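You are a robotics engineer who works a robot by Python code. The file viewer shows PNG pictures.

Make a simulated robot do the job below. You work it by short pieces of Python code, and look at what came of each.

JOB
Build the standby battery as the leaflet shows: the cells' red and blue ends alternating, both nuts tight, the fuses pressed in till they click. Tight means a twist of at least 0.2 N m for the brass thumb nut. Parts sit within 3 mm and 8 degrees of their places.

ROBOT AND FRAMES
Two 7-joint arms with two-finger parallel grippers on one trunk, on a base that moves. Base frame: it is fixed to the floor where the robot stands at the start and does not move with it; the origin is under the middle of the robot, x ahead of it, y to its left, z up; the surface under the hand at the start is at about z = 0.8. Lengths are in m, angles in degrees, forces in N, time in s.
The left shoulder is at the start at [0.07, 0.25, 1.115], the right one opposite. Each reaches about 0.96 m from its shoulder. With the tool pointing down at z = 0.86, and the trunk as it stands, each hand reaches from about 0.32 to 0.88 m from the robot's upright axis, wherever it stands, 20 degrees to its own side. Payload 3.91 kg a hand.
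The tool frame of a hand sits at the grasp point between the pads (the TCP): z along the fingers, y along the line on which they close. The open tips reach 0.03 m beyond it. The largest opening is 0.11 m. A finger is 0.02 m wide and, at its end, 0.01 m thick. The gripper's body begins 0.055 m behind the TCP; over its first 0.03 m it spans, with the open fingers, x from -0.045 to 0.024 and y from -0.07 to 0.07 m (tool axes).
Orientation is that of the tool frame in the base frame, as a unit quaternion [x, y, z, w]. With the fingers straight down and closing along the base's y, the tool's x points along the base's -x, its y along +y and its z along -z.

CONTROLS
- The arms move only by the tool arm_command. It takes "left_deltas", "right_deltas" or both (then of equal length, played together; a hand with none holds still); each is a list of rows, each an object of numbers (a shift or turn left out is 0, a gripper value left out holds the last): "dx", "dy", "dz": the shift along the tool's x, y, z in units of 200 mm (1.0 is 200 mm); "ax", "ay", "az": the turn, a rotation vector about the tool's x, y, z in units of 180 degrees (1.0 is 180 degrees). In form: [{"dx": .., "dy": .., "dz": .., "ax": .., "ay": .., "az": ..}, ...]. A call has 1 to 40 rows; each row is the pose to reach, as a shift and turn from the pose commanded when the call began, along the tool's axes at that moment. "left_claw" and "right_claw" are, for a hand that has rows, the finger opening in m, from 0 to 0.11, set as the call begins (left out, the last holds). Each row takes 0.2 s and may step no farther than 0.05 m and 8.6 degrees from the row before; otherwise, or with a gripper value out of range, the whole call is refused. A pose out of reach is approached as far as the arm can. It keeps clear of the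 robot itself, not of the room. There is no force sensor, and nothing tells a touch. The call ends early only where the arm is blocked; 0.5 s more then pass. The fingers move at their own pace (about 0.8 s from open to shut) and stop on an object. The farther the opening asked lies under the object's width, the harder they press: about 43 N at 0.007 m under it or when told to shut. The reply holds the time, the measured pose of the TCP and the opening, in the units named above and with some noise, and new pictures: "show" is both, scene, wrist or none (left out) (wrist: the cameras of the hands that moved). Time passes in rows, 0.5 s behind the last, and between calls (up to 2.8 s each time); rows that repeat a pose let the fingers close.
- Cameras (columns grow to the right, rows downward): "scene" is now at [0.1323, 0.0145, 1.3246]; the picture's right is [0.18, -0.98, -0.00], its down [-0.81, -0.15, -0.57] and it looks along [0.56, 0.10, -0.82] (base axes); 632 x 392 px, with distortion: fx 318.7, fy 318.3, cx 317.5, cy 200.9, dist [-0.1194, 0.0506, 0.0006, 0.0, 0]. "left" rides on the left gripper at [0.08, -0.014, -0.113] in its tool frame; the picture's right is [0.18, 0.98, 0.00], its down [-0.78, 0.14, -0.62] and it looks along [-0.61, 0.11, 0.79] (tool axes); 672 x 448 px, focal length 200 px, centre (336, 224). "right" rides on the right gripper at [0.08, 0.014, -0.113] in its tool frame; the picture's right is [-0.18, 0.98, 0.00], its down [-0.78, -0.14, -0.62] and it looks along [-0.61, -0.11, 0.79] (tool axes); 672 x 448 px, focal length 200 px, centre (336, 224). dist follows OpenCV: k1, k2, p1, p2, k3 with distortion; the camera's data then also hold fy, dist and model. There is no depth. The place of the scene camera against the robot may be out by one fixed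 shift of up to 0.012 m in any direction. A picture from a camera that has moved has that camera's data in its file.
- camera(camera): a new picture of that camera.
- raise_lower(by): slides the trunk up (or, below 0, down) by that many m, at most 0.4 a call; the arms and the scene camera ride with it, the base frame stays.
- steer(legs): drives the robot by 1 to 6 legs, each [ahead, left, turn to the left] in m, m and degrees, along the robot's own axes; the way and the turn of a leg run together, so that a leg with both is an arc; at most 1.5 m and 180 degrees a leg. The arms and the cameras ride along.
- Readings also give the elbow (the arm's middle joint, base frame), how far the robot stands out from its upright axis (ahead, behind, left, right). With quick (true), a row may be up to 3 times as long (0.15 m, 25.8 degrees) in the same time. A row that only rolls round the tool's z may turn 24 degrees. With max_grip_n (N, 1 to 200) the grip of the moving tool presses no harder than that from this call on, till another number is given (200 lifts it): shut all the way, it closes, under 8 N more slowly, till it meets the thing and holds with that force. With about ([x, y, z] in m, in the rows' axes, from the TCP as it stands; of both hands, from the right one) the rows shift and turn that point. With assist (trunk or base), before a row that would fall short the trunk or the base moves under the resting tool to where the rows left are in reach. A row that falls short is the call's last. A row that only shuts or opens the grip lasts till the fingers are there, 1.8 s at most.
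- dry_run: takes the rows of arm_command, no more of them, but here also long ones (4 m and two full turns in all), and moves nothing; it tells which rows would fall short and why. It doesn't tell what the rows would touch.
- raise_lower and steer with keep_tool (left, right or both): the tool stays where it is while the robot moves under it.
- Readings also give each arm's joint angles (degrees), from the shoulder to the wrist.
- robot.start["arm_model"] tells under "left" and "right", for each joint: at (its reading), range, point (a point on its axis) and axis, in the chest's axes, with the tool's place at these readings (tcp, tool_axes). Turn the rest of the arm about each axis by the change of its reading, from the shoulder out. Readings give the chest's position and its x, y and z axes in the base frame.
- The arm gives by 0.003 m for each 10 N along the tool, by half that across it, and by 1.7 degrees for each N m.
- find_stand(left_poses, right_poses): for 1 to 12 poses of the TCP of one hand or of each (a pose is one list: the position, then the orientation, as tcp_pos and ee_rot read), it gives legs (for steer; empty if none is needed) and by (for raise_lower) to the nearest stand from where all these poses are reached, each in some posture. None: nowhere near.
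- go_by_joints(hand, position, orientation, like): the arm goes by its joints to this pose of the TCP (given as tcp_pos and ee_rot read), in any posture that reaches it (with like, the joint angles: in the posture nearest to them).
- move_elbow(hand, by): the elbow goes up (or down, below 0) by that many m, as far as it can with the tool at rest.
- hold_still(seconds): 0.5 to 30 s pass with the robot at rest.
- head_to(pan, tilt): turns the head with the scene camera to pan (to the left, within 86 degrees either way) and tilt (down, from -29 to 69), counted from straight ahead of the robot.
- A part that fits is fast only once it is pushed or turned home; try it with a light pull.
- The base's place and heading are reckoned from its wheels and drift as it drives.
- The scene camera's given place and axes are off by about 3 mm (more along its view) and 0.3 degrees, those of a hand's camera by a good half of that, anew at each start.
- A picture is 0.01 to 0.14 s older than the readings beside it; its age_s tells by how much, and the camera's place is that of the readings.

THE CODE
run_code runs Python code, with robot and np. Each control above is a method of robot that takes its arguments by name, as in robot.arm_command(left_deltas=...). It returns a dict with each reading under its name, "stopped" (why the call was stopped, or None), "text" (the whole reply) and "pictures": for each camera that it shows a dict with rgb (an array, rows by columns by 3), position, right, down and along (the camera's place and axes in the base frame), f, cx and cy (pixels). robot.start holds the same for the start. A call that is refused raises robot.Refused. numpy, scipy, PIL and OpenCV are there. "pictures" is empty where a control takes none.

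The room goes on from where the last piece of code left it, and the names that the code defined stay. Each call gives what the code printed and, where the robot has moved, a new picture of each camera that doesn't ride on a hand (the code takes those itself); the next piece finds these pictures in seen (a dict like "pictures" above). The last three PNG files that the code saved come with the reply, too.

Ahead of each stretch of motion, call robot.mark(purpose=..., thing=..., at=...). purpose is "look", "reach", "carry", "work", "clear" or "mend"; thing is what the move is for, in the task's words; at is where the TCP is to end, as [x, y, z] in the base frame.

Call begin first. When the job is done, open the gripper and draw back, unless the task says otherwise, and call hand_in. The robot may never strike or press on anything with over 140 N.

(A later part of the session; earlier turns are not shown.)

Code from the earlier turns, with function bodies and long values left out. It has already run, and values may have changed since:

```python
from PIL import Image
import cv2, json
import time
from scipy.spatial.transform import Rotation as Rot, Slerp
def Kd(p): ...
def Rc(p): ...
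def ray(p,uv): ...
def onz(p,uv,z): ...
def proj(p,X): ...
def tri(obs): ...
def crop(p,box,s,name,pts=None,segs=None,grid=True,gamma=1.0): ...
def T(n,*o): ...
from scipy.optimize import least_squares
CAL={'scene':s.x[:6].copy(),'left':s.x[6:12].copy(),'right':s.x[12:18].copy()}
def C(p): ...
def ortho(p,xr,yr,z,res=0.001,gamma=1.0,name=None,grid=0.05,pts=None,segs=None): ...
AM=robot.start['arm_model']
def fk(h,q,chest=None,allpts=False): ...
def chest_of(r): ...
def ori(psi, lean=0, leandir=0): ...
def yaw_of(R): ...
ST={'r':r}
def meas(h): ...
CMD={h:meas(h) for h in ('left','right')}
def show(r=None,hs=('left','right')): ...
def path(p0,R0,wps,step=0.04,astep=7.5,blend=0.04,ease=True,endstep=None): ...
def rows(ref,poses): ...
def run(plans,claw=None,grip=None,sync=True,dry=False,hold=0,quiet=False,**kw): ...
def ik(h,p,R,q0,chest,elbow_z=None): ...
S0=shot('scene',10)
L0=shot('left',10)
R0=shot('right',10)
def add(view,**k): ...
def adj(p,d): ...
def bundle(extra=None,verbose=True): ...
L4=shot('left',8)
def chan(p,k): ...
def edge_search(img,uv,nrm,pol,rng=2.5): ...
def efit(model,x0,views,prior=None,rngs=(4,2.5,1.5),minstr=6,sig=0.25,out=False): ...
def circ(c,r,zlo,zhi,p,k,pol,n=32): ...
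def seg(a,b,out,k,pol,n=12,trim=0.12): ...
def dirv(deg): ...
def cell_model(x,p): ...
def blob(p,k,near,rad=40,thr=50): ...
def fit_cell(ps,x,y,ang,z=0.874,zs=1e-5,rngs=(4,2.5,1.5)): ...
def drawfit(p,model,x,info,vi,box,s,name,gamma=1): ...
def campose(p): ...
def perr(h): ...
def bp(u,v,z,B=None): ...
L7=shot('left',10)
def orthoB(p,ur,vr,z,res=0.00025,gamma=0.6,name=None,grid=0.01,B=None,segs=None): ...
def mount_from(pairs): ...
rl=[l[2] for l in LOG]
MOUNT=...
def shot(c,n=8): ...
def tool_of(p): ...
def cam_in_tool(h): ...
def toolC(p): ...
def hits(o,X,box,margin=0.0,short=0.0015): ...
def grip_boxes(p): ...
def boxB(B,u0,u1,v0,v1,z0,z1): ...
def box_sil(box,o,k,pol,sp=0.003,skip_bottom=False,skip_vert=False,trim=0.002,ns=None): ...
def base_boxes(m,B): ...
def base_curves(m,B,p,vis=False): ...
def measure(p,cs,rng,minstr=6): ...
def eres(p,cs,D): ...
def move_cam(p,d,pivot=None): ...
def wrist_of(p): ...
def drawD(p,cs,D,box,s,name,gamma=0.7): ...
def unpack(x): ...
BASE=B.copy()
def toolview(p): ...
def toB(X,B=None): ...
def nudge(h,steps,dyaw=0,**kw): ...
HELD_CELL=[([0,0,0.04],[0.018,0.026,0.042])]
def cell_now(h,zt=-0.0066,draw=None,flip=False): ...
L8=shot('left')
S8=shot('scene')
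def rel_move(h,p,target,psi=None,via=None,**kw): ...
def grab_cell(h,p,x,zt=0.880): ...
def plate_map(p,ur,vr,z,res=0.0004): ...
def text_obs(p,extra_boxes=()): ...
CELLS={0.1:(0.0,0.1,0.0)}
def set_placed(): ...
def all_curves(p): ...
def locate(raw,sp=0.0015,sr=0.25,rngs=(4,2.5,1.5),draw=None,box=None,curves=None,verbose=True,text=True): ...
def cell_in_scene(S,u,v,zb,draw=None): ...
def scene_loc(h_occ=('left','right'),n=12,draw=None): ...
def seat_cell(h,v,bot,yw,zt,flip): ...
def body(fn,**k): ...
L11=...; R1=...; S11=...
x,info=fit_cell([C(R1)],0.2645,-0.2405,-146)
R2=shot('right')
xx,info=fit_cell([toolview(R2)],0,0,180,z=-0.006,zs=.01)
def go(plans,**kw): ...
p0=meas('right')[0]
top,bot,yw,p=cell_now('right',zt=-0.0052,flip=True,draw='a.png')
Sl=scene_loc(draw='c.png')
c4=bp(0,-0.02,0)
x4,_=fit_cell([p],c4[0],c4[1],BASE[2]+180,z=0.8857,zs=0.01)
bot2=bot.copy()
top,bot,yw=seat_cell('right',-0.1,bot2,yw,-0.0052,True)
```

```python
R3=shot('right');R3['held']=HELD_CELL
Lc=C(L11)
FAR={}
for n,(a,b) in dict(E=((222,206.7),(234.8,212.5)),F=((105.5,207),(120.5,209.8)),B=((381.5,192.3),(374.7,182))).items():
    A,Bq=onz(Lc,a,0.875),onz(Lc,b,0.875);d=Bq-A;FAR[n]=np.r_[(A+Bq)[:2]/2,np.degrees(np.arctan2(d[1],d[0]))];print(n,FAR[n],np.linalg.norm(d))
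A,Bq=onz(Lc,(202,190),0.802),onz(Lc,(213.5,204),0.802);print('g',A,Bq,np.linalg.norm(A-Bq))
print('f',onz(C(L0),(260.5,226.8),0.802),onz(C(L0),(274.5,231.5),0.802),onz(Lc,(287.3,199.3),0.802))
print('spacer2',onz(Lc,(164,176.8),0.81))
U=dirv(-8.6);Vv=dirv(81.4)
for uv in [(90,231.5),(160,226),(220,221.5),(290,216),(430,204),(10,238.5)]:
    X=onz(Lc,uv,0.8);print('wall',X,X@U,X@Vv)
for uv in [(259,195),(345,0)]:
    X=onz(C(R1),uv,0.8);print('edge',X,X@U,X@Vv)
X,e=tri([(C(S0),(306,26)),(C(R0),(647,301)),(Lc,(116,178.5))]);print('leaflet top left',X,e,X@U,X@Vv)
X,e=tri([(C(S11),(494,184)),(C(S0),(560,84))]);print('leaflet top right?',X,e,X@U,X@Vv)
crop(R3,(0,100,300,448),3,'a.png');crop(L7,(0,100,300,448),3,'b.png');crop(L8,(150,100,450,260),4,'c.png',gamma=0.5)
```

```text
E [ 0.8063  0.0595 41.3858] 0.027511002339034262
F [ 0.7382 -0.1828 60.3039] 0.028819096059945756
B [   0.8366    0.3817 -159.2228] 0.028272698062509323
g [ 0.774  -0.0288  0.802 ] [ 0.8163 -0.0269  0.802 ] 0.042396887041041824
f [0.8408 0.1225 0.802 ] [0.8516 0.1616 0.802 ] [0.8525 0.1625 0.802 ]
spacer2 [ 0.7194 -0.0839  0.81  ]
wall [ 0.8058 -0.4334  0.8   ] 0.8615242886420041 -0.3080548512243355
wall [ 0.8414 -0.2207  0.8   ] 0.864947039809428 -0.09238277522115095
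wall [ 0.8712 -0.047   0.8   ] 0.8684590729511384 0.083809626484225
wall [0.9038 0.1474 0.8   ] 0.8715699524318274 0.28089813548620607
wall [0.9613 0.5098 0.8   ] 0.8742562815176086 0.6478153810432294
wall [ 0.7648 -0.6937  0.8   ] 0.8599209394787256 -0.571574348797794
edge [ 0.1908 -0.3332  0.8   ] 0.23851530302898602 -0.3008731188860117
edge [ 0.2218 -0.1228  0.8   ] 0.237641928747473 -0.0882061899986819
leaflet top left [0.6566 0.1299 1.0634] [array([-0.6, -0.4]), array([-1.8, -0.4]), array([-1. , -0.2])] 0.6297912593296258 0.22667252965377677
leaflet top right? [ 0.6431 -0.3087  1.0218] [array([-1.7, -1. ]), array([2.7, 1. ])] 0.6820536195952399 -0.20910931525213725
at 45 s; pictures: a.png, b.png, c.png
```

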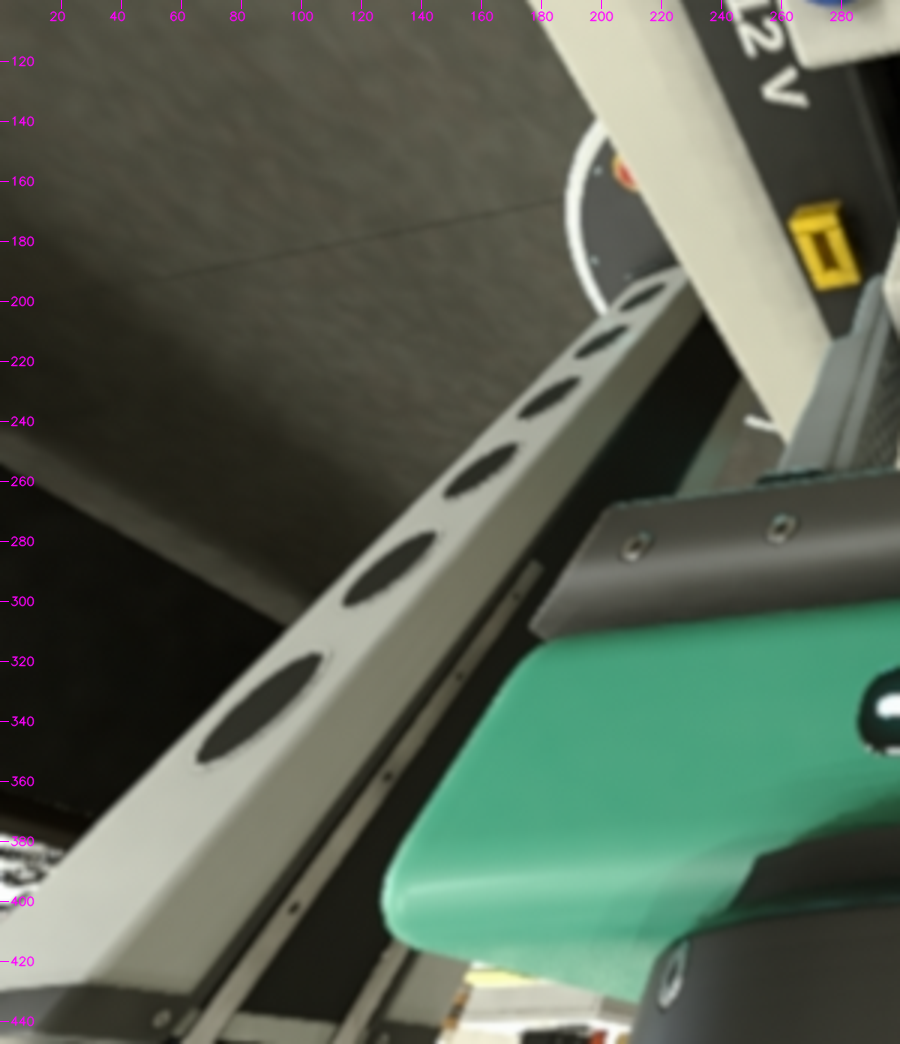

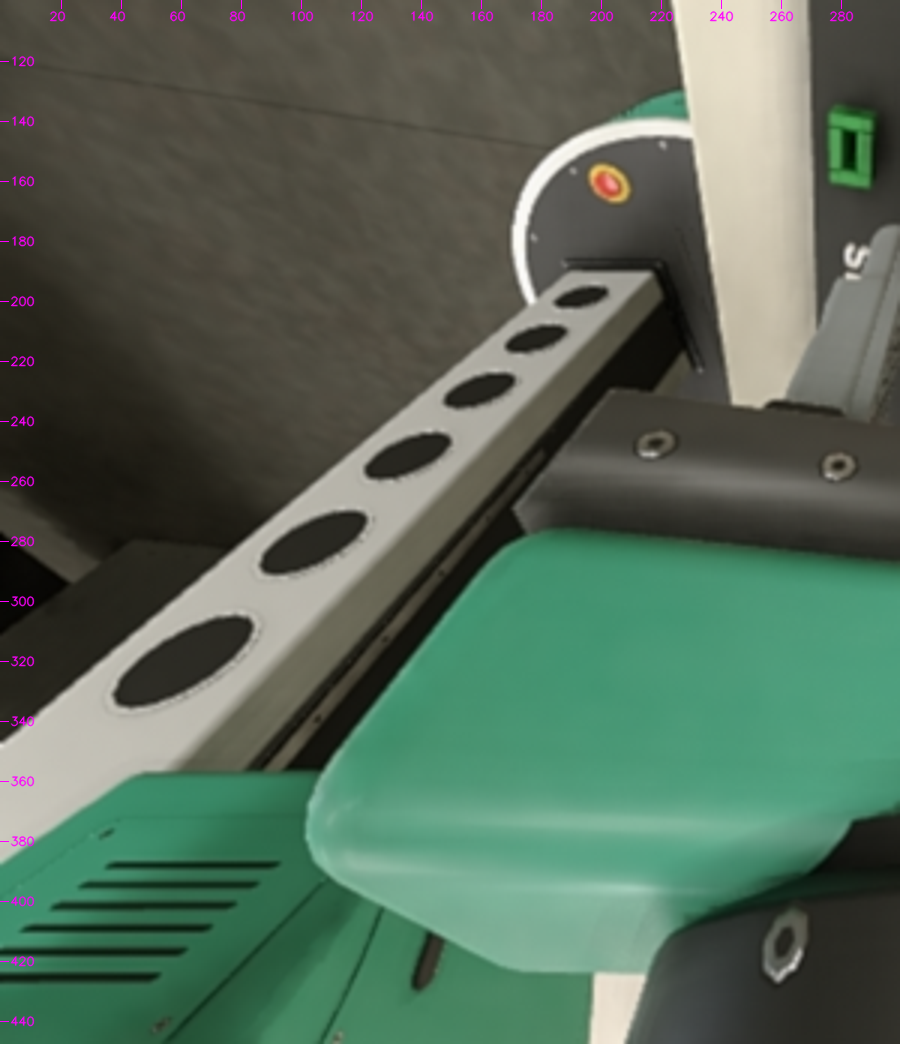

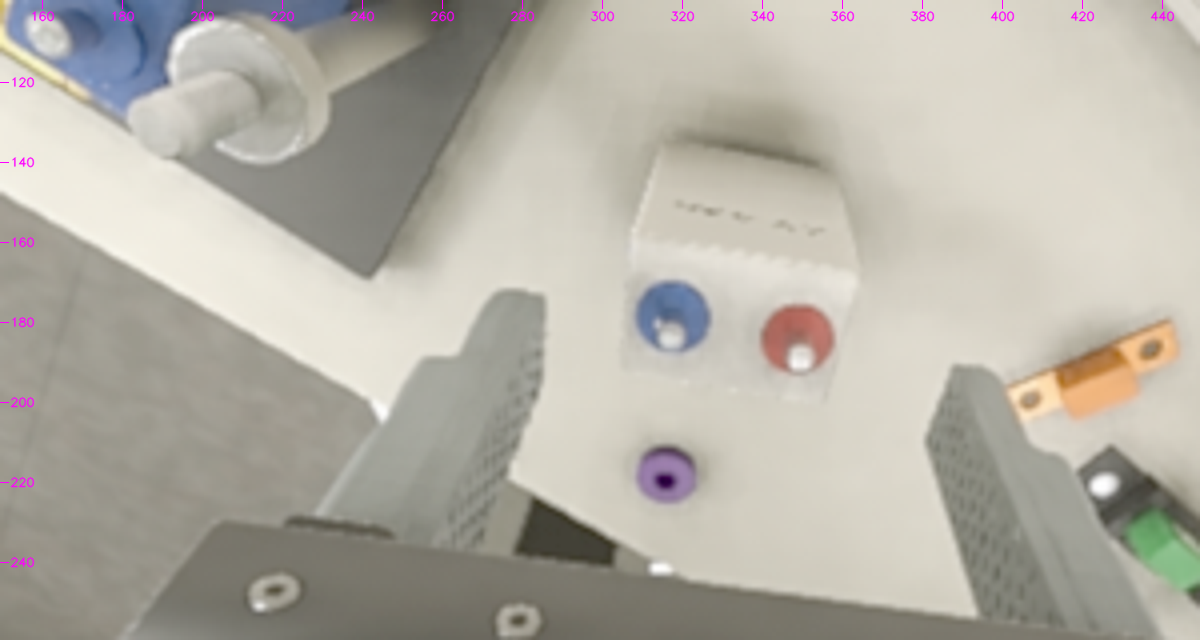

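```python
for a,b in [((104,320.7),(85.7,335.5)),((104,280.7),(129.3,289.3)),((135.3,251.5),(160,256.3)),((159.3,229.5),(182.5,232.3)),((193.3,198.5),(213.7,198.5))][1:]:
    X,e=tri([(C(L7),a),(C(R3),b)]);print('hole',X,e)
X,e=tri([(C(L7),(61,320)),(C(R3),(85.7,335.5))]);print('hole',X,e);yy=X[1]
def ony(p,uv,y):
    v=ray(p,uv);return p['position']+v*(y-p['position'][1])/v[1]
for uv in [(58,356),(217,190),(0,347),(190,190)]: print('edge',ony(C(L7),uv,yy))
X,e=tri([(C(L7),(202.3,160.5)),(C(R3),(212,156))]);print('button',X,e)
zb=X[2]-0.01
for uv in [(170,180),(190,146),(225,139),(215,131.5)]: print('rim',onz(C(L7),uv,zb))
for uv in [(178,0),(220,60),(290,86),(310,85)]: print('rim',onz(C(R1),uv,zb))
for uv in [(283,224),(279,238),(303,236),(303,242),(315,242)]: print('dark',[np.round(onz(C(L8),uv,z),3) for z in (0.3,0.0)])
for uv in [(45,357),(103,357)]: print('chest low',ony(C(L7),uv,0.15))
```

```text
hole [-0.1223  0.0876  0.7477] [array([-0.3,  0.2]), array([ 0.2, -0.3])]
hole [-0.1253  0.0864  0.6485] [array([-0.1,  0.1]), array([ 0.1, -0.1])]
hole [-0.1269  0.0855  0.5504] [array([-0.2,  0.1]), array([ 0.2, -0.2])]
hole [-0.124   0.0872  0.3594] [array([-0.1,  0. ]), array([ 0.1, -0. ])]
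hole [-0.1205  0.0891  0.8445] [array([-0.4,  0.4]), array([ 0.4, -0.5])]
edge [-0.0565  0.0891  0.908 ]
edge [-0.0611  0.0891  0.2917]
edge [-0.178   0.0891  0.8939]
edge [-0.1736  0.0891  0.2937]
button [-0.0852  0.2079  0.2693] [array([ 0.5, -0.1]), array([-0.5,  0.3])]
rim [-0.266   0.1173  0.2593]
rim [-0.1187  0.2598  0.2593]
rim [0.0238 0.2867 0.2593]
rim [-0.0042  0.3127  0.2593]
rim [-0.2069 -0.2016  0.2593]
rim [-0.096  -0.2873  0.2593]
rim [ 0.1157 -0.2659  0.2593]
rim [ 0.174  -0.2376  0.2593]
dark [array([-0.176,  0.031,  0.3  ]), array([-0.433,  0.003,  0.   ])]
dark [array([-0.27 ,  0.017,  0.3  ]), array([-0.566, -0.017,  0.   ])]
dark [array([-0.198, -0.081,  0.3  ]), array([-0.465, -0.156,  0.   ])]
dark [array([-0.236, -0.098,  0.3  ]), array([-0.518, -0.179,  0.   ])]
dark [array([-0.206, -0.151,  0.3  ]), array([-0.475, -0.254,  0.   ])]
chest low [-0.0015  0.15    0.9295]
chest low [0.0858 0.15   0.9292]
at 45 s; pictures: none, as the robot has not moved
```

```python
def unit(v): return v/np.linalg.norm(v,axis=-1,keepdims=True)
def sp1(a,p,q):
    p=p-(p@a)[...,None]*a;q=q-(q@a)[...,None]*a
    return np.arctan2(np.cross(p,q)@a,np.sum(p*q,-1))
def euler3(R,a1,a2,a3):
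    """all (t1,t2,t3) with Rot(a1,t1)Rot(a2,t2)Rot(a3,t3)=R ; R: Rot of n"""
    q=R.apply(a3);c=a1@a2;al=(c*(a2@a3)-q@a1)/(c*c-1);be=(c*(q@a1)-(a2@a3))/(c*c-1);n=np.cross(a1,a2)
    g=np.sqrt(np.maximum(0,(1-al**2-be**2-2*al*be*c)/(n@n)));out=[]
    for s in (1,-1):
        z=al[:,None]*a1+be[:,None]*a2+s*g[:,None]*n
        t2=sp1(a2,np.broadcast_to(a3,z.shape),z);t1=sp1(a1,z,q)
        R3=(Rot.from_rotvec(t1[:,None]*a1)*Rot.from_rotvec(t2[:,None]*a2)).inv()*R
        e=unit(np.cross(a3,a2));t3=sp1(a3,np.broadcast_to(e,z.shape),R3.apply(e));out.append(np.degrees(np.c_[t1,t2,t3]))
    return out
GEO={}
for h in AM:
    m=AM[h];P_=np.array(m['point']);A_=unit(np.array(m['axis']));q4=np.linspace(2,144,143)
    W4=P_[3]+Rot.from_rotvec(np.radians(q4-m['at'][3])[:,None]*A_[3]).apply(P_[5]-P_[3])
    GEO[h]=dict(P=P_,A=A_,q4=q4,d=np.linalg.norm(W4-P_[1],axis=1),Rt=Rot.from_matrix(np.array(m['tool_axes']).T),at=np.array(m['at']),rng=np.array(m['range']))
print(GEO['left']['d'][[0,10,20,30,-10,-1]])
def aik(h,p,R,chest,n=72):
    g=GEO[h];P_,A_=g['P'],g['A'];cp,cR=chest;Rc_=Rot.from_matrix(cR)
    W=Rc_.inv().apply(np.array(p)+R.apply([0,0,-0.19])-cp);Rt=Rc_.inv()*R;S=P_[1];d=np.linalg.norm(W-S)
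    i0=g['d'].argmax()
    if d>g['d'][i0] or d<g['d'][-1]: return None
    q4=np.interp(-d,-g['d'][i0:],g['q4'][i0:]);R4=Rot.from_rotvec(np.radians(q4-g['at'][3])*A_[3])
    w0=P_[3]+R4.apply(P_[5]-P_[3])-S;ax=np.cross(unit(w0),unit(W-S));Ra=Rot.from_rotvec(unit(ax)*np.arctan2(np.linalg.norm(ax),unit(w0)@unit(W-S)))
    Rs=Rot.from_rotvec(np.linspace(0,2*np.pi,n,endpoint=False)[:,None]*unit(W-S))*Ra
    Rw=(Rs*R4).inv()*Rt*g['Rt'].inv();E=Rc_.apply(S+Rs.apply(P_[3]-S))+cp;Q=[]
    for a in euler3(Rs,*A_[:3]):
        for b in euler3(Rw,*A_[4:]):
            Q.append((np.c_[a,np.full(n,q4-g['at'][3]),b]+g['at']+180)%360-180)
    Q=np.concatenate(Q);E=np.tile(E,(4,1));mg=np.minimum(Q-g['rng'][:,0],g['rng'][:,1]-Q)
    return Q,E,mg
LA,LB=np.array([0.505,0.148,0.80]),np.array([0.449,-0.272,0.80]);LT=np.array([0.6555,0.129,1.065])
def d_leaf(X):
    e1=unit(LB-LA);w=LT-LA;e2=unit(w-(w@e1)*e1);D=X-LA
    a=np.clip(D@e1,0,np.linalg.norm(LB-LA));b=np.clip(D@e2,0,w@e2)
    return np.linalg.norm(D-a[...,None]*e1-b[...,None]*e2,axis=-1)
def arm_clear(E,W,S):
    t=np.linspace(0,1,25)[:,None];E=np.atleast_2d(E)
    F=W+(E[:,None,:]-W)*t;rad=np.interp(t[:,0],[0,0.12,0.2,0.7,1],[0.05,0.05,0.04,0.042,0.06])
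    c=(d_leaf(F)-rad).min(1)
    Up=S+(E[:,None,:]-S)*t;return np.minimum(c,(d_leaf(Up)-0.06).min(1))
def chest_at(x,y,th,z): 
    R=Rot.from_euler('z',th,degrees=True);return np.array([x,y,z])+R.apply([0.004,0,0]),R.as_matrix()
def best(h,p,R,chest,mmin=6,branch=True):
    s=aik(h,p,R,chest)
    if s is None: return None
    Q,E,mg=s;ok=(mg[:,[0,1,2,4,5,6]].min(1)>mmin)&(Q[:,3]<138)&(Q[:,3]>22)
    if branch: ok&=(Q[:,5]*(1 if h=='right' else -1)>0)&(Q[:,2]<0)
    if not ok.any(): return None
    Q,E=Q[ok],E[ok];S=chest[0]+chest[1]@GEO[h]['P'][1];c=arm_clear(E,np.array(p)+R.apply([0,0,-0.19]),S)
    i=np.argmax(np.minimum(c,0.08)-1e-5*np.abs(Q-GEO[h]['at']).sum(1));return c[i],Q[i],E[i]
print(best('right',meas('right')[0],meas('right')[1],chest_of(ST['r'])),ST['r']['right_joint angles'])
TASK={'B':((0.835,0.38,0.88),-69),'E':((0.806,0.06,0.88),-49),'F':((0.738,-0.183,0.88),-30),'f':((0.846,0.142,0.833),-105),'g':((0.795,-0.028,0.833),2),'sp2':((0.719,-0.084,0.833),-99),
 'pk2':(bp(0,.06,1.0),-99),'pk3':(bp(0,.02,1.0),-99),'pk5':(bp(0,-.06,1.0),-99),'lk1':(bp(-.014,.12,0.96),-99),'lk7':(bp(-.014,-.12,0.96),-99),'e':((0.398,-0.064,0.833),-32),'a':((0.55,0.204,0.833),10),'d':((0.685,0.467,0.833),-28)}
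t0=time.time()
for st in [(0.12,0.05,0,1.38),(0.16,0.06,0,1.38),(0.16,0.06,0,1.45),(0.2,0.08,0,1.45),(0.2,0.08,0,1.5),(0.2,0.08,15,1.45),(0.2,0.08,-15,1.45),(0.16,0.06,15,1.38),(0.25,0.1,0,1.5)]:
    ch=chest_at(*st);s=''
    for n,(p_,ps_) in TASK.items():
        o=[]
        for h in ('left','right'):
            bs=[best(h,p_,ori(ps_+k),ch) for k in (0,180)];bs=[b[0] for b in bs if b is not None]
            o.append('%d'%(1000*min(max(bs),.099)) if bs else '-')
        s+=' %s:%s/%s'%(n,*o)
    print(st,s)
print(time.time()-t0)
```

```text
[0.7706 0.77   0.7635 0.7513 0.3327 0.2774]
(0.18849996505830252, array([  35.3308,  -13.8592,  -74.0413,   71.2772, -149.6705,   94.2499,   -6.2262]), array([ 0.2981, -0.133 ,  1.0725])) [49.8, -12.1, -92.1, 71.8, -129.5, 84.5, 5.9]
(0.12, 0.05, 0, 1.38)  B:99/- E:69/78 F:-/61 f:-/- g:-/58 sp2:-10/27 pk2:99/- pk3:-/- pk5:-/99 lk1:99/- lk7:99/99 e:99/99 a:49/44 d:99/-
(0.16, 0.06, 0, 1.38)  B:99/- E:81/83 F:-/64 f:85/- g:36/77 sp2:6/32 pk2:-/- pk3:-/- pk5:-/99 lk1:99/- lk7:-/99 e:99/99 a:49/40 d:99/-
(0.16, 0.06, 0, 1.45)  B:99/- E:79/80 F:-/65 f:-/- g:-/70 sp2:-/30 pk2:99/- pk3:99/- pk5:99/99 lk1:99/- lk7:99/99 e:99/99 a:49/43 d:99/-
(0.2, 0.08, 0, 1.45)  B:99/- E:81/81 F:-/69 f:92/- g:-/82 sp2:-11/34 pk2:-/- pk3:-/- pk5:-/99 lk1:99/- lk7:99/99 e:99/99 a:49/41 d:99/-
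(0.2, 0.08, 0, 1.5)  B:99/- E:80/82 F:-/68 f:-/- g:-/81 sp2:-/32 pk2:99/- pk3:99/- pk5:99/99 lk1:99/- lk7:99/99 e:99/99 a:49/44 d:99/-
(0.2, 0.08, 15, 1.45)  B:99/- E:-/85 F:-/71 f:-/80 g:-/86 sp2:-/41 pk2:99/99 pk3:99/99 pk5:99/99 lk1:99/- lk7:99/99 e:99/- a:49/37 d:99/-
(0.2, 0.08, -15, 1.45)  B:99/- E:81/60 F:61/62 f:99/- g:80/52 sp2:32/26 pk2:-/- pk3:-/- pk5:-/99 lk1:99/- lk7:99/99 e:99/99 a:49/45 d:99/-
(0.16, 0.06, 15, 1.38)  B:99/- E:-/88 F:-/69 f:-/83 g:-/82 sp2:-/38 pk2:99/99 pk3:99/99 pk5:99/99 lk1:99/- lk7:99/81 e:99/72 a:49/38 d:99/-
(0.25, 0.1, 0, 1.5)  B:99/- E:85/82 F:-/71 f:99/- g:-/82 sp2:-/37 pk2:99/- pk3:99/99 pk5:99/99 lk1:99/- lk7:99/99 e:99/- a:49/40 d:99/-
2.9497337341308594
at 45 s; pictures: none, as the robot has not moved
```

```python
def tool_ray(h,raw,uv):
    t,Rm=cam_in_tool(h);q=C(raw);q['position']=t;q['right'],q['down'],q['along']=Rm.as_matrix().T;return t,ray(q,uv)
def onplane(h,raw,uv,ax,val):
    t,v=tool_ray(h,raw,uv);return t+v*(val-t[ax])/v[ax]
for nm,uv in dict(railb1=(203,230.5),railb2=(469,264),railt1=(173,270),railt2=(497,304),g1=(103,375),g2=(548,402),g3=(180,277),g4=(490,309)).items():
    print(nm,'z=-.055',onplane('left',L4,uv,2,-0.055),'x=.024',onplane('left',L4,uv,0,0.024),'x=.02',onplane('left',L4,uv,0,0.02))
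def wire(t,R,lo,hi):
    c=np.array([[x,y,z] for x in (lo[0],hi[0]) for y in (lo[1],hi[1]) for z in (lo[2],hi[2])]);X=t+R.apply(c)
    return [X[[i,j]] for i in range(8) for j in range(i) if bin(i^j).count('1')==1]
def hand_parts(h,w):
    s=-1 if h=='left' else 1
    return [((-.024,-.06,-.1),(.024,.06,-.055)),((-.045,-.017,-.1),(-.02,.017,-.06)),((.065,s*.014-.022,-.14),(.1,s*.014+.022,-.10)),
            ((-.01,w/2,-.055),(.01,w/2+.015,.03)),((-.01,-w/2-.015,-.055),(.01,-w/2,.03))]
def overlay(p,h,t,R,w,box,s,name):
    sg=[proj(p,e) for lo,hi in hand_parts(h,w) for e in wire(t,R,lo,hi)];a=crop(p,box,s,None,segs=sg,gamma=.7);b=crop(p,box,s,None,gamma=.7);Image.fromarray(np.hstack([a,b])).save(name)
t,R=toolC(C(L8));overlay(C(S8),'left',t,R,0.08,(250,100,390,250),5,'a.png')
t,R=toolC(C(R1));overlay(C(S11),'right',t,R,0.08,(410,290,520,392),7,'b.png')
t,R=toolC(C(L11));overlay(C(S11),'left',t,R,0.08,(165,10,275,125),7,'c.png')
```

```text
railb1 z=-.055 [ 0.0224 -0.0557 -0.055 ] x=.024 [ 0.024  -0.0546 -0.0566] x=.02 [ 0.02   -0.0574 -0.0525]
railb2 z=-.055 [ 0.023   0.0549 -0.055 ] x=.024 [ 0.024   0.0537 -0.056 ] x=.02 [ 0.02    0.0586 -0.0519]
railt1 z=-.055 [-0.0047 -0.0743 -0.055 ] x=.024 [ 0.024  -0.054  -0.0747] x=.02 [ 0.02   -0.0569 -0.072 ]
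railt2 z=-.055 [-0.004   0.0889 -0.055 ] x=.024 [ 0.024   0.0541 -0.0744] x=.02 [ 0.02    0.059  -0.0716]
g1 z=-.055 [-0.1772 -0.1849 -0.055 ] x=.024 [ 0.024  -0.0517 -0.1004] x=.02 [ 0.02   -0.0543 -0.0995]
g2 z=-.055 [-0.195   0.3027 -0.055 ] x=.024 [ 0.024   0.0493 -0.1012] x=.02 [ 0.02    0.054  -0.1003]
g3 z=-.055 [-0.0096 -0.0727 -0.055 ] x=.024 [ 0.024  -0.0509 -0.0768] x=.02 [ 0.02   -0.0535 -0.0742]
g4 z=-.055 [-0.0093  0.0885 -0.055 ] x=.024 [ 0.024   0.0497 -0.0767] x=.02 [ 0.02    0.0544 -0.0741]
at 45 s; pictures: a.png, b.png, c.png
```

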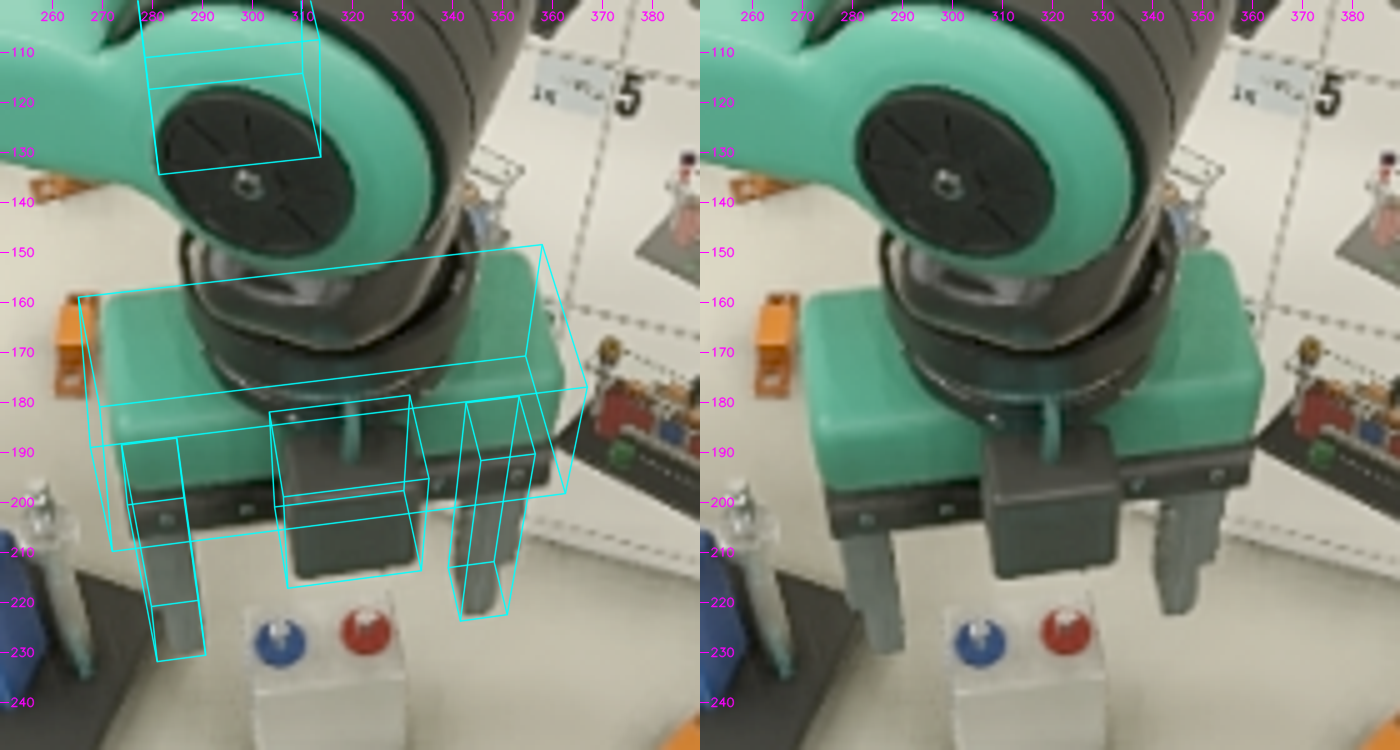

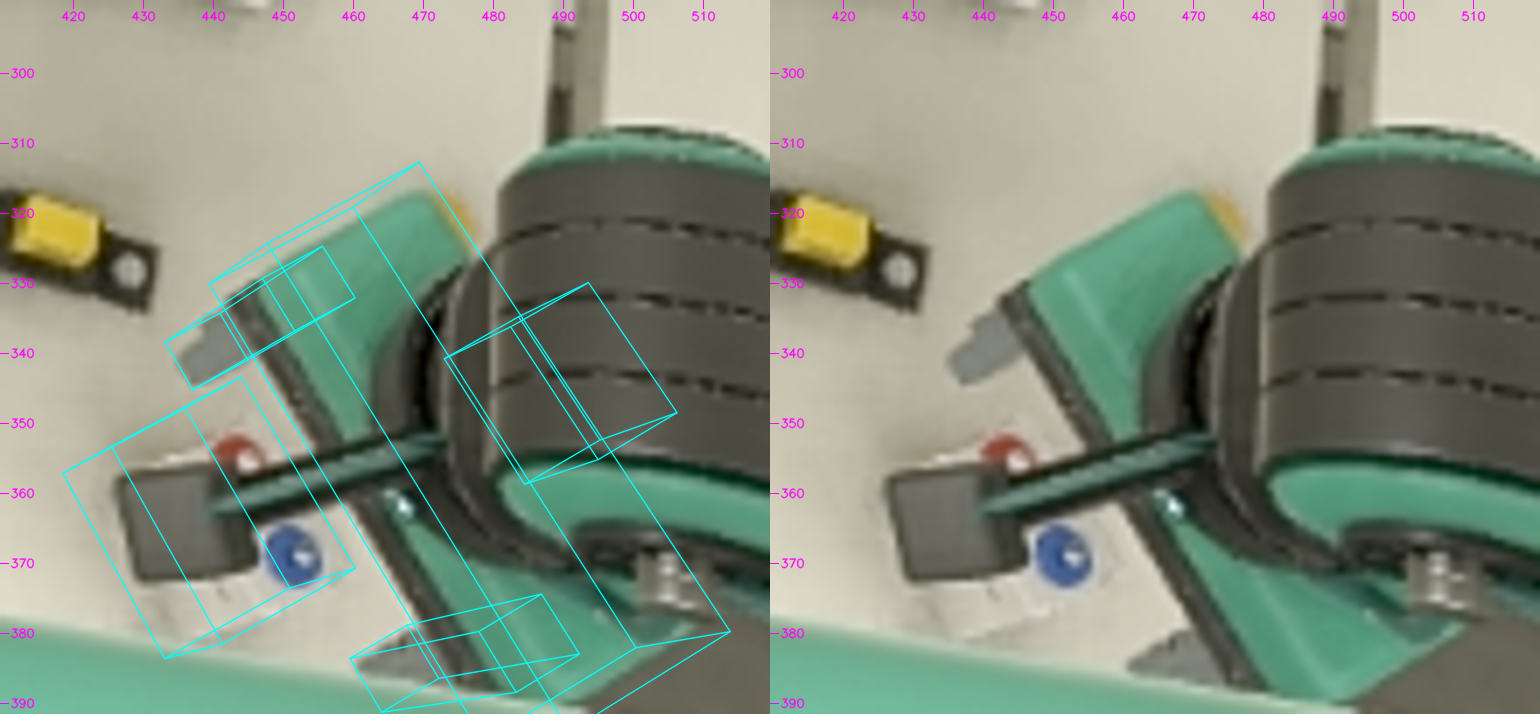

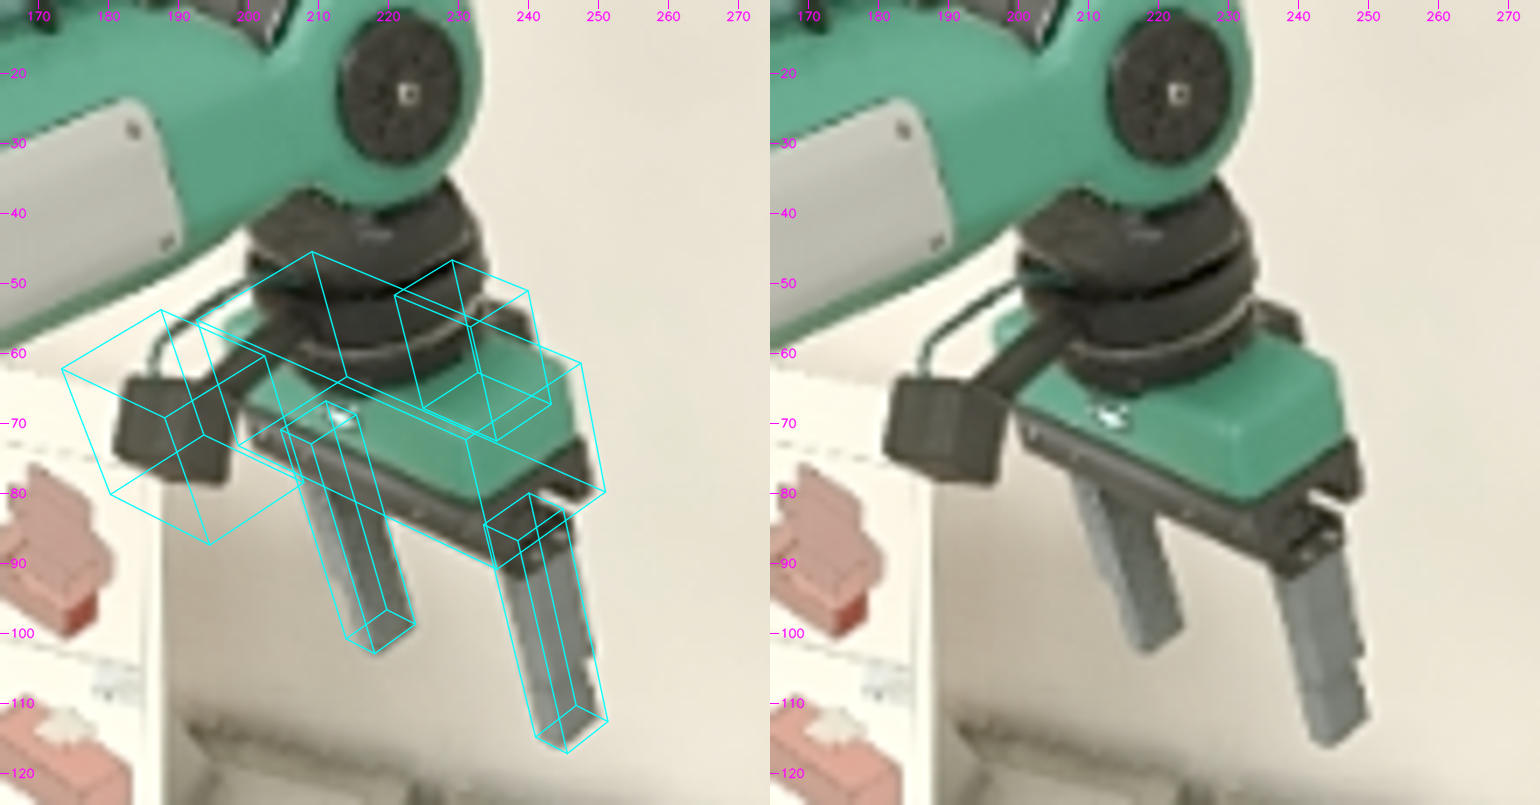

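```python
def hand_parts(h,w):
    s=-1 if h=='left' else 1
    return [((-.024,-.056,-.1),(.024,.056,-.055)),((-.045,-.017,-.1),(-.02,.017,-.06)),((.07,s*.015-.017,-.14),(.105,s*.015+.017,-.105)),
            ((-.01,w/2,-.055),(.01,w/2+.015,.005)),((-.01,-w/2-.015,-.055),(.01,-w/2,.005)),((-.01,w/2,0),(.01,w/2+.01,.03)),((-.01,-w/2-.01,0),(.01,-w/2,.03))]
def hand_pts(h,w):
    out=[]
    for lo,hi in hand_parts(h,w):
        g=np.meshgrid(*[np.linspace(a,b,max(2,int((b-a)/0.008)+2)) for a,b in zip(lo,hi)]);out.append(np.stack([x.ravel() for x in g],1))
    a=np.linspace(0,6.28,24)
    for z,r_ in ((-0.11,.036),(-0.13,.038),(-0.15,.038),(-0.17,.045),(-0.19,.05)): out.append(np.c_[r_*np.cos(a),r_*np.sin(a),0*a+z])
    return np.concatenate(out)
WALL=[np.array([0.8712,-0.047,0]),dirv(-9.4)]
def d_wall(X): return -(X-WALL[0])@WALL[1]
def hand_clear(h,p,R,w):
    X=np.array(p)+R.apply(hand_pts(h,w));return round(1000*d_leaf(X).min()),round(1000*d_wall(X).min())
for n,h,w in (('B','left',.08),('E','right',.08),('F','right',.08),('f','right',.035),('g','right',.035),('sp2','right',.04),('a','left',.035),('e','right',.035)):
    print(n,[(TASK[n][1]+k,[hand_clear(h,np.array(TASK[n][0])+[0,0,dz],ori(TASK[n][1]+k),w) for dz in (0,0.06,0.12)]) for k in (0,180)])
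TASK.update(lk5=(bp(-.014,-.04,0.96),-99),lk4=(bp(.014,0,0.96),-99),pk3b=(bp(0,.02,0.89),-99),pk2h=(bp(0,.06,1.03),-99),cov=((0.69,0.305,0.87),-8),covp=(bp(0,0,1.0),-99))
HAND=dict(B='left',E='right',F='right',f='right',g='right',sp2='right',pk2='left',pk2h='left',pk3='right',pk3b='right',pk5='right',lk1='left',lk4='left',lk5='right',lk7='right',e='right',a='left',d='left',cov='left',covp='left')
def margin(h,p,R,ch):
    s=aik(h,p,R,ch)
    if s is None: return -1,0
    Q,E,mg=s;ok=(Q[:,5]*(1 if h=='right' else -1)>0)&(Q[:,2]<0)
    if not ok.any(): return -1,0
    return mg[ok][:,[0,1,2,4,5]].min(1).max(),Q[0,3]
for st in [(0.16,0.10,10,1.38),(0.17,0.10,15,1.38),(0.19,0.10,15,1.38),(0.17,0.10,20,1.38),(0.19,0.10,15,1.42),(0.17,0.12,20,1.38)]:
    ch=chest_at(*st);s=''
    for n,h in HAND.items():
        p_,ps_=TASK[n];m_,q4=margin(h,p_,ori(ps_),ch);s+=' %s:%d(%d)'%(n,m_,q4)
        if n in('F','sp2'):
            b=best(h,p_,ori(ps_),ch);s+='[%s]'%(b and round(b[0]*1000))
    print(st,s)
```

```text
B [(-69, [(260, 45), (251, 45), (250, 45)]), (111, [(260, 25), (251, 25), (250, 25)])]
E [(-49, [(93, 28), (81, 28), (90, 28)]), (131, [(108, 0), (106, 0), (103, 0)])]
F [(-30, [(44, 59), (25, 59), (47, 59)]), (150, [(73, 10), (79, 10), (75, 10)])]
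f [(-105, [(147, -2), (142, -2), (131, -2)]), (75, [(148, -2), (143, -2), (131, -2)])]
g [(2, [(89, 28), (59, 28), (50, 28)]), (182, [(117, -31), (111, -31), (112, -31)])]
sp2 [(-99, [(57, 88), (45, 88), (37, 88)]), (81, [(57, 88), (45, 88), (37, 88)])]
a [(10, [(7, 308), (17, 308), (40, 308)]), (190, [(7, 258), (17, 258), (40, 258)])]
e [(-32, [(58, 414), (81, 414), (111, 414)]), (148, [(53, 366), (81, 366), (111, 366)])]
(0.16, 0.1, 10, 1.38)  B:38(47) E:48(71) F:52(92)[66] f:30(43) g:51(73) sp2:46(89)[35] pk2:36(138) pk2h:35(141) pk3:13(98) pk3b:15(87) pk5:21(112) lk1:44(133) lk4:37(133) lk5:20(106) lk7:27(118) e:7(126) a:42(98) d:52(77) cov:46(83) covp:35(139)
(0.17, 0.1, 15, 1.38)  B:31(42) E:49(79) F:52(97)[68] f:39(54) g:51(79) sp2:45(94)[38] pk2:36(136) pk2h:35(139) pk3:17(101) pk3b:19(91) pk5:24(115) lk1:43(131) lk4:36(131) lk5:22(109) lk7:28(121) e:2(127) a:40(96) d:51(75) cov:43(81) covp:35(137)
(0.19, 0.1, 15, 1.38)  B:35(50) E:49(83) F:50(100)[69] f:41(59) g:49(83) sp2:43(98)[40] pk2:36(139) pk2h:34(142) pk3:15(102) pk3b:18(92) pk5:22(116) lk1:43(134) lk4:36(134) lk5:21(109) lk7:27(122) e:0(128) a:40(99) d:51(79) cov:45(85) covp:34(140)
(0.17, 0.1, 20, 1.38)  B:21(31) E:49(83) F:51(100)[68] f:47(61) g:50(83) sp2:45(98)[39] pk2:35(133) pk2h:35(136) pk3:21(104) pk3b:23(94) pk5:27(118) lk1:42(128) lk4:36(129) lk5:25(111) lk7:31(124) e:0(128) a:36(93) d:49(70) cov:37(76) covp:35(134)
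(0.19, 0.1, 15, 1.42)  B:31(42) E:51(77) F:48(95)[70] f:38(52) g:49(77) sp2:42(92)[40] pk2:38(135) pk2h:36(138) pk3:16(99) pk3b:18(87) pk5:24(113) lk1:45(129) lk4:37(129) lk5:22(106) lk7:28(118) e:0(122) a:41(93) d:54(73) cov:43(79) covp:34(136)
(0.17, 0.12, 20, 1.38)  B:20(31) E:50(84) F:51(99)[67] f:49(63) g:50(84) sp2:45(98)[38] pk2:35(133) pk2h:34(136) pk3:23(108) pk3b:25(97) pk5:28(121) lk1:40(129) lk4:36(128) lk5:27(115) lk7:31(126) e:-2(129) a:34(91) d:48(71) cov:35(75) covp:34(134)
at 45 s; pictures: none, as the robot has not moved
```

```python
CELLS[-0.1]=(0,-0.1,0);set_placed()
robot.mark(purpose='clear',thing='third cell',at=[0.49,-0.17,1.18])
r=run({'right':[]},claw={'right':0.08},sync=False,quiet=True)
p0=meas('right')[0]
r=go({'right':[((p0[0],p0[1],1.0),meas('right')[1]),((0.42,0.1,1.1),None),((0.49,-0.17,1.18),ori(-64))]},blend=0.06)
S12=scene_loc()
robot.mark(purpose='reach',thing='far cells',at=[0.69,0.06,1.18])
r=body('steer',legs=[[0.18,0.078,15.4]],keep_tool='left')
print(r['text'])
```

```text
["right joints allow a turn about the tool's z of: [90.0, -180.0]"]
right [0.4929, -0.1684, 1.1793] yaw -64.17 z [-0.004   0.0049 -1.    ] w 0.0796 q [75.8, 43.8, -74.5, 119.1, -96.2, 99.4, -42.6] elb [0.3663, -0.5123, 1.3125]
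t 49.6 base [0.0017, 0.0003, -0.4] chest [0.0064, -0.0, 1.3806]
  err mm [ 2.9  1.6 -0.7] deg [ 0.28  0.23 -0.17] 15 rows
["right joints allow a turn about the tool's z of: [210.0, -130.0]"]
locate [-0.6  0.   0.9] [-0.    0.07 -0.03] 155 med 0.21 text [(0.0, 0.0), (-0.4, -0.2), (-0.2, -0.2), (-0.1, -0.1)]
left [0.7067, 0.3291, 1.1234] yaw -25.29 z [ 0.0028  0.0035 -1.    ] w 0.0798 q [80.2, 27.4, -87.1, 97.2, 80.9, -89.4, 29.0] elb [0.4711, 0.6149, 1.3194]
right [0.6835, 0.0703, 1.1803] yaw -48.67 z [-0.0035 -0.0028 -1.    ] w 0.0796 q [75.8, 43.6, -74.8, 119.1, -96.6, 99.6, -42.4] elb [0.652, -0.2995, 1.3143]
t 54.1 base [0.1645, 0.1036, 15.5] chest [0.171, 0.1039, 1.3801]
time_s: 54.1
left_tcp_pos: [0.7067, 0.3291, 1.1234]
left_ee_rot: [0.219, 0.976, 0.002, 0.001]
left_width: 0.0798
left_joint angles: [80.2, 27.4, -87.1, 97.2, 80.9, -89.4, 29.0]
left_elbow: [0.4711, 0.6149, 1.3194]
right_tcp_pos: [0.6835, 0.0703, 1.1803]
right_ee_rot: [0.412, 0.911, -0.002, -0.001]
right_width: 0.0796
right_joint angles: [75.8, 43.6, -74.8, 119.1, -96.6, 99.6, -42.4]
right_elbow: [0.652, -0.2995, 1.3143]
trunk travel left (down, up): [-0.817, 0.123]
robot x, y, heading: [0.1645, 0.1036, 15.5]
stands out: [0.636, 0.29, 0.485, 0.589]
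chest position: [0.171, 0.1039, 1.3801]
chest axes: [[0.9645, 0.2639, -0.0037], [-0.2639, 0.9645, 0.0003], [0.0037, 0.0007, 1.0]]
head pan, tilt: [10.4, 55.2]
at 54 s; pictures: scene
```

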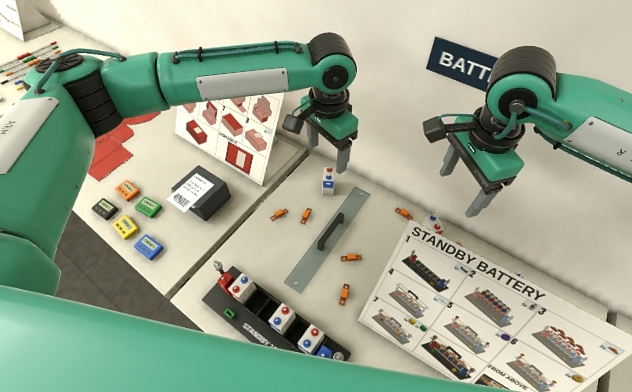

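```python
S13=shot('scene',12);L12=shot('left');R4=shot('right')
def reg_planar(pairs,z=0.80):
    """old (trusted) and new pictures: match features on the table plane, fit a planar motion old->new"""
    A=[];Bn=[]
    for po,pn,pts,zz in pairs:
        for X in pts:
            xr=(X[0]-.03,X[0]+.03);yr=(X[1]-.03,X[1]+.03)
            T_=ortho(po,xr,yr,zz,0.0005,grid=0).astype(np.float32);I=ortho(pn,(xr[0]-.025,xr[1]+.025),(yr[0]-.025,yr[1]+.025),zz,0.0005,grid=0).astype(np.float32)
            cc=cv2.matchTemplate(I,T_,cv2.TM_CCOEFF_NORMED);i,j=np.unravel_index(cc.argmax(),cc.shape)
            d=np.array([-(i-50)*0.0005,-(j-50)*0.0005]);print(X,d*1000,round(float(cc.max()),2))
            if cc.max()>0.8: A.append(X[:2]);Bn.append(np.array(X[:2])+d)
    A=np.array(A);Bn=np.array(Bn)
    f=lambda x:((Rot.from_euler('z',x[2]).apply(np.c_[A,0*A[:,0]])[:,:2]+x[:2])-Bn).ravel()/0.001
    s=least_squares(f,[0,0,0],loss='soft_l1');print(s.x[:2],np.degrees(s.x[2]),np.round(s.fun,1));return s.x
W=reg_planar([(S12,C(S13),[(0.55,0.204),(0.65,0.225),(0.715,0.396),(0.685,0.467),(0.855,0.283),(0.524,0.327),(0.505,0.148)],0.803),(S12,C(S13),[bp(-0.06,0.1,0)[:2],bp(-0.07,0.18,0)[:2]],0.815),
              (C(L11),C(L12),[(0.55,0.204),(0.65,0.225),(0.715,0.396),(0.685,0.467),(0.855,0.283)],0.803)])
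crop(R4,(0,0,672,448),2,'a.png');crop(L12,(0,0,672,448),2,'b.png')
```

```text
(0.55, 0.204) [ 3. -2.] 0.93
(0.65, 0.225) [ 4.  -2.5] 0.96
(0.715, 0.396) [ 4.  -2.5] 0.97
(0.685, 0.467) [ 4.5 -2.5] 0.97
(0.855, 0.283) [ 4.  -2.5] 0.97
(0.524, 0.327) [ 4. -2.] 0.97
(0.505, 0.148) [-0.5 -6.5] 0.78
[0.3781 0.43  ] [ 4.  -2.5] 0.96
[0.3813 0.5106] [ 6.  -0.5] 1.0
(0.55, 0.204) [ 2.  -2.5] 0.98
(0.65, 0.225) [ 2. -3.] 0.99
(0.715, 0.396) [ 2.5 -3.5] 0.99
(0.685, 0.467) [ 3. -3.] 0.99
(0.855, 0.283) [ 2.  -3.5] 0.99
[0.002  0.0003] -0.25286546792359754 [-0.1 -0.1 -1.  -0.1 -0.3 -0.4 -0.5 -0.2 -0.8 -1.  -0.6 -0.  -0.1  1.1 -1.8 -0.9  0.9  0.4  1.   0.4  1.2  0.6  1.   0.3  1.2  0. ]
at 54 s; pictures: a.png, b.png
```

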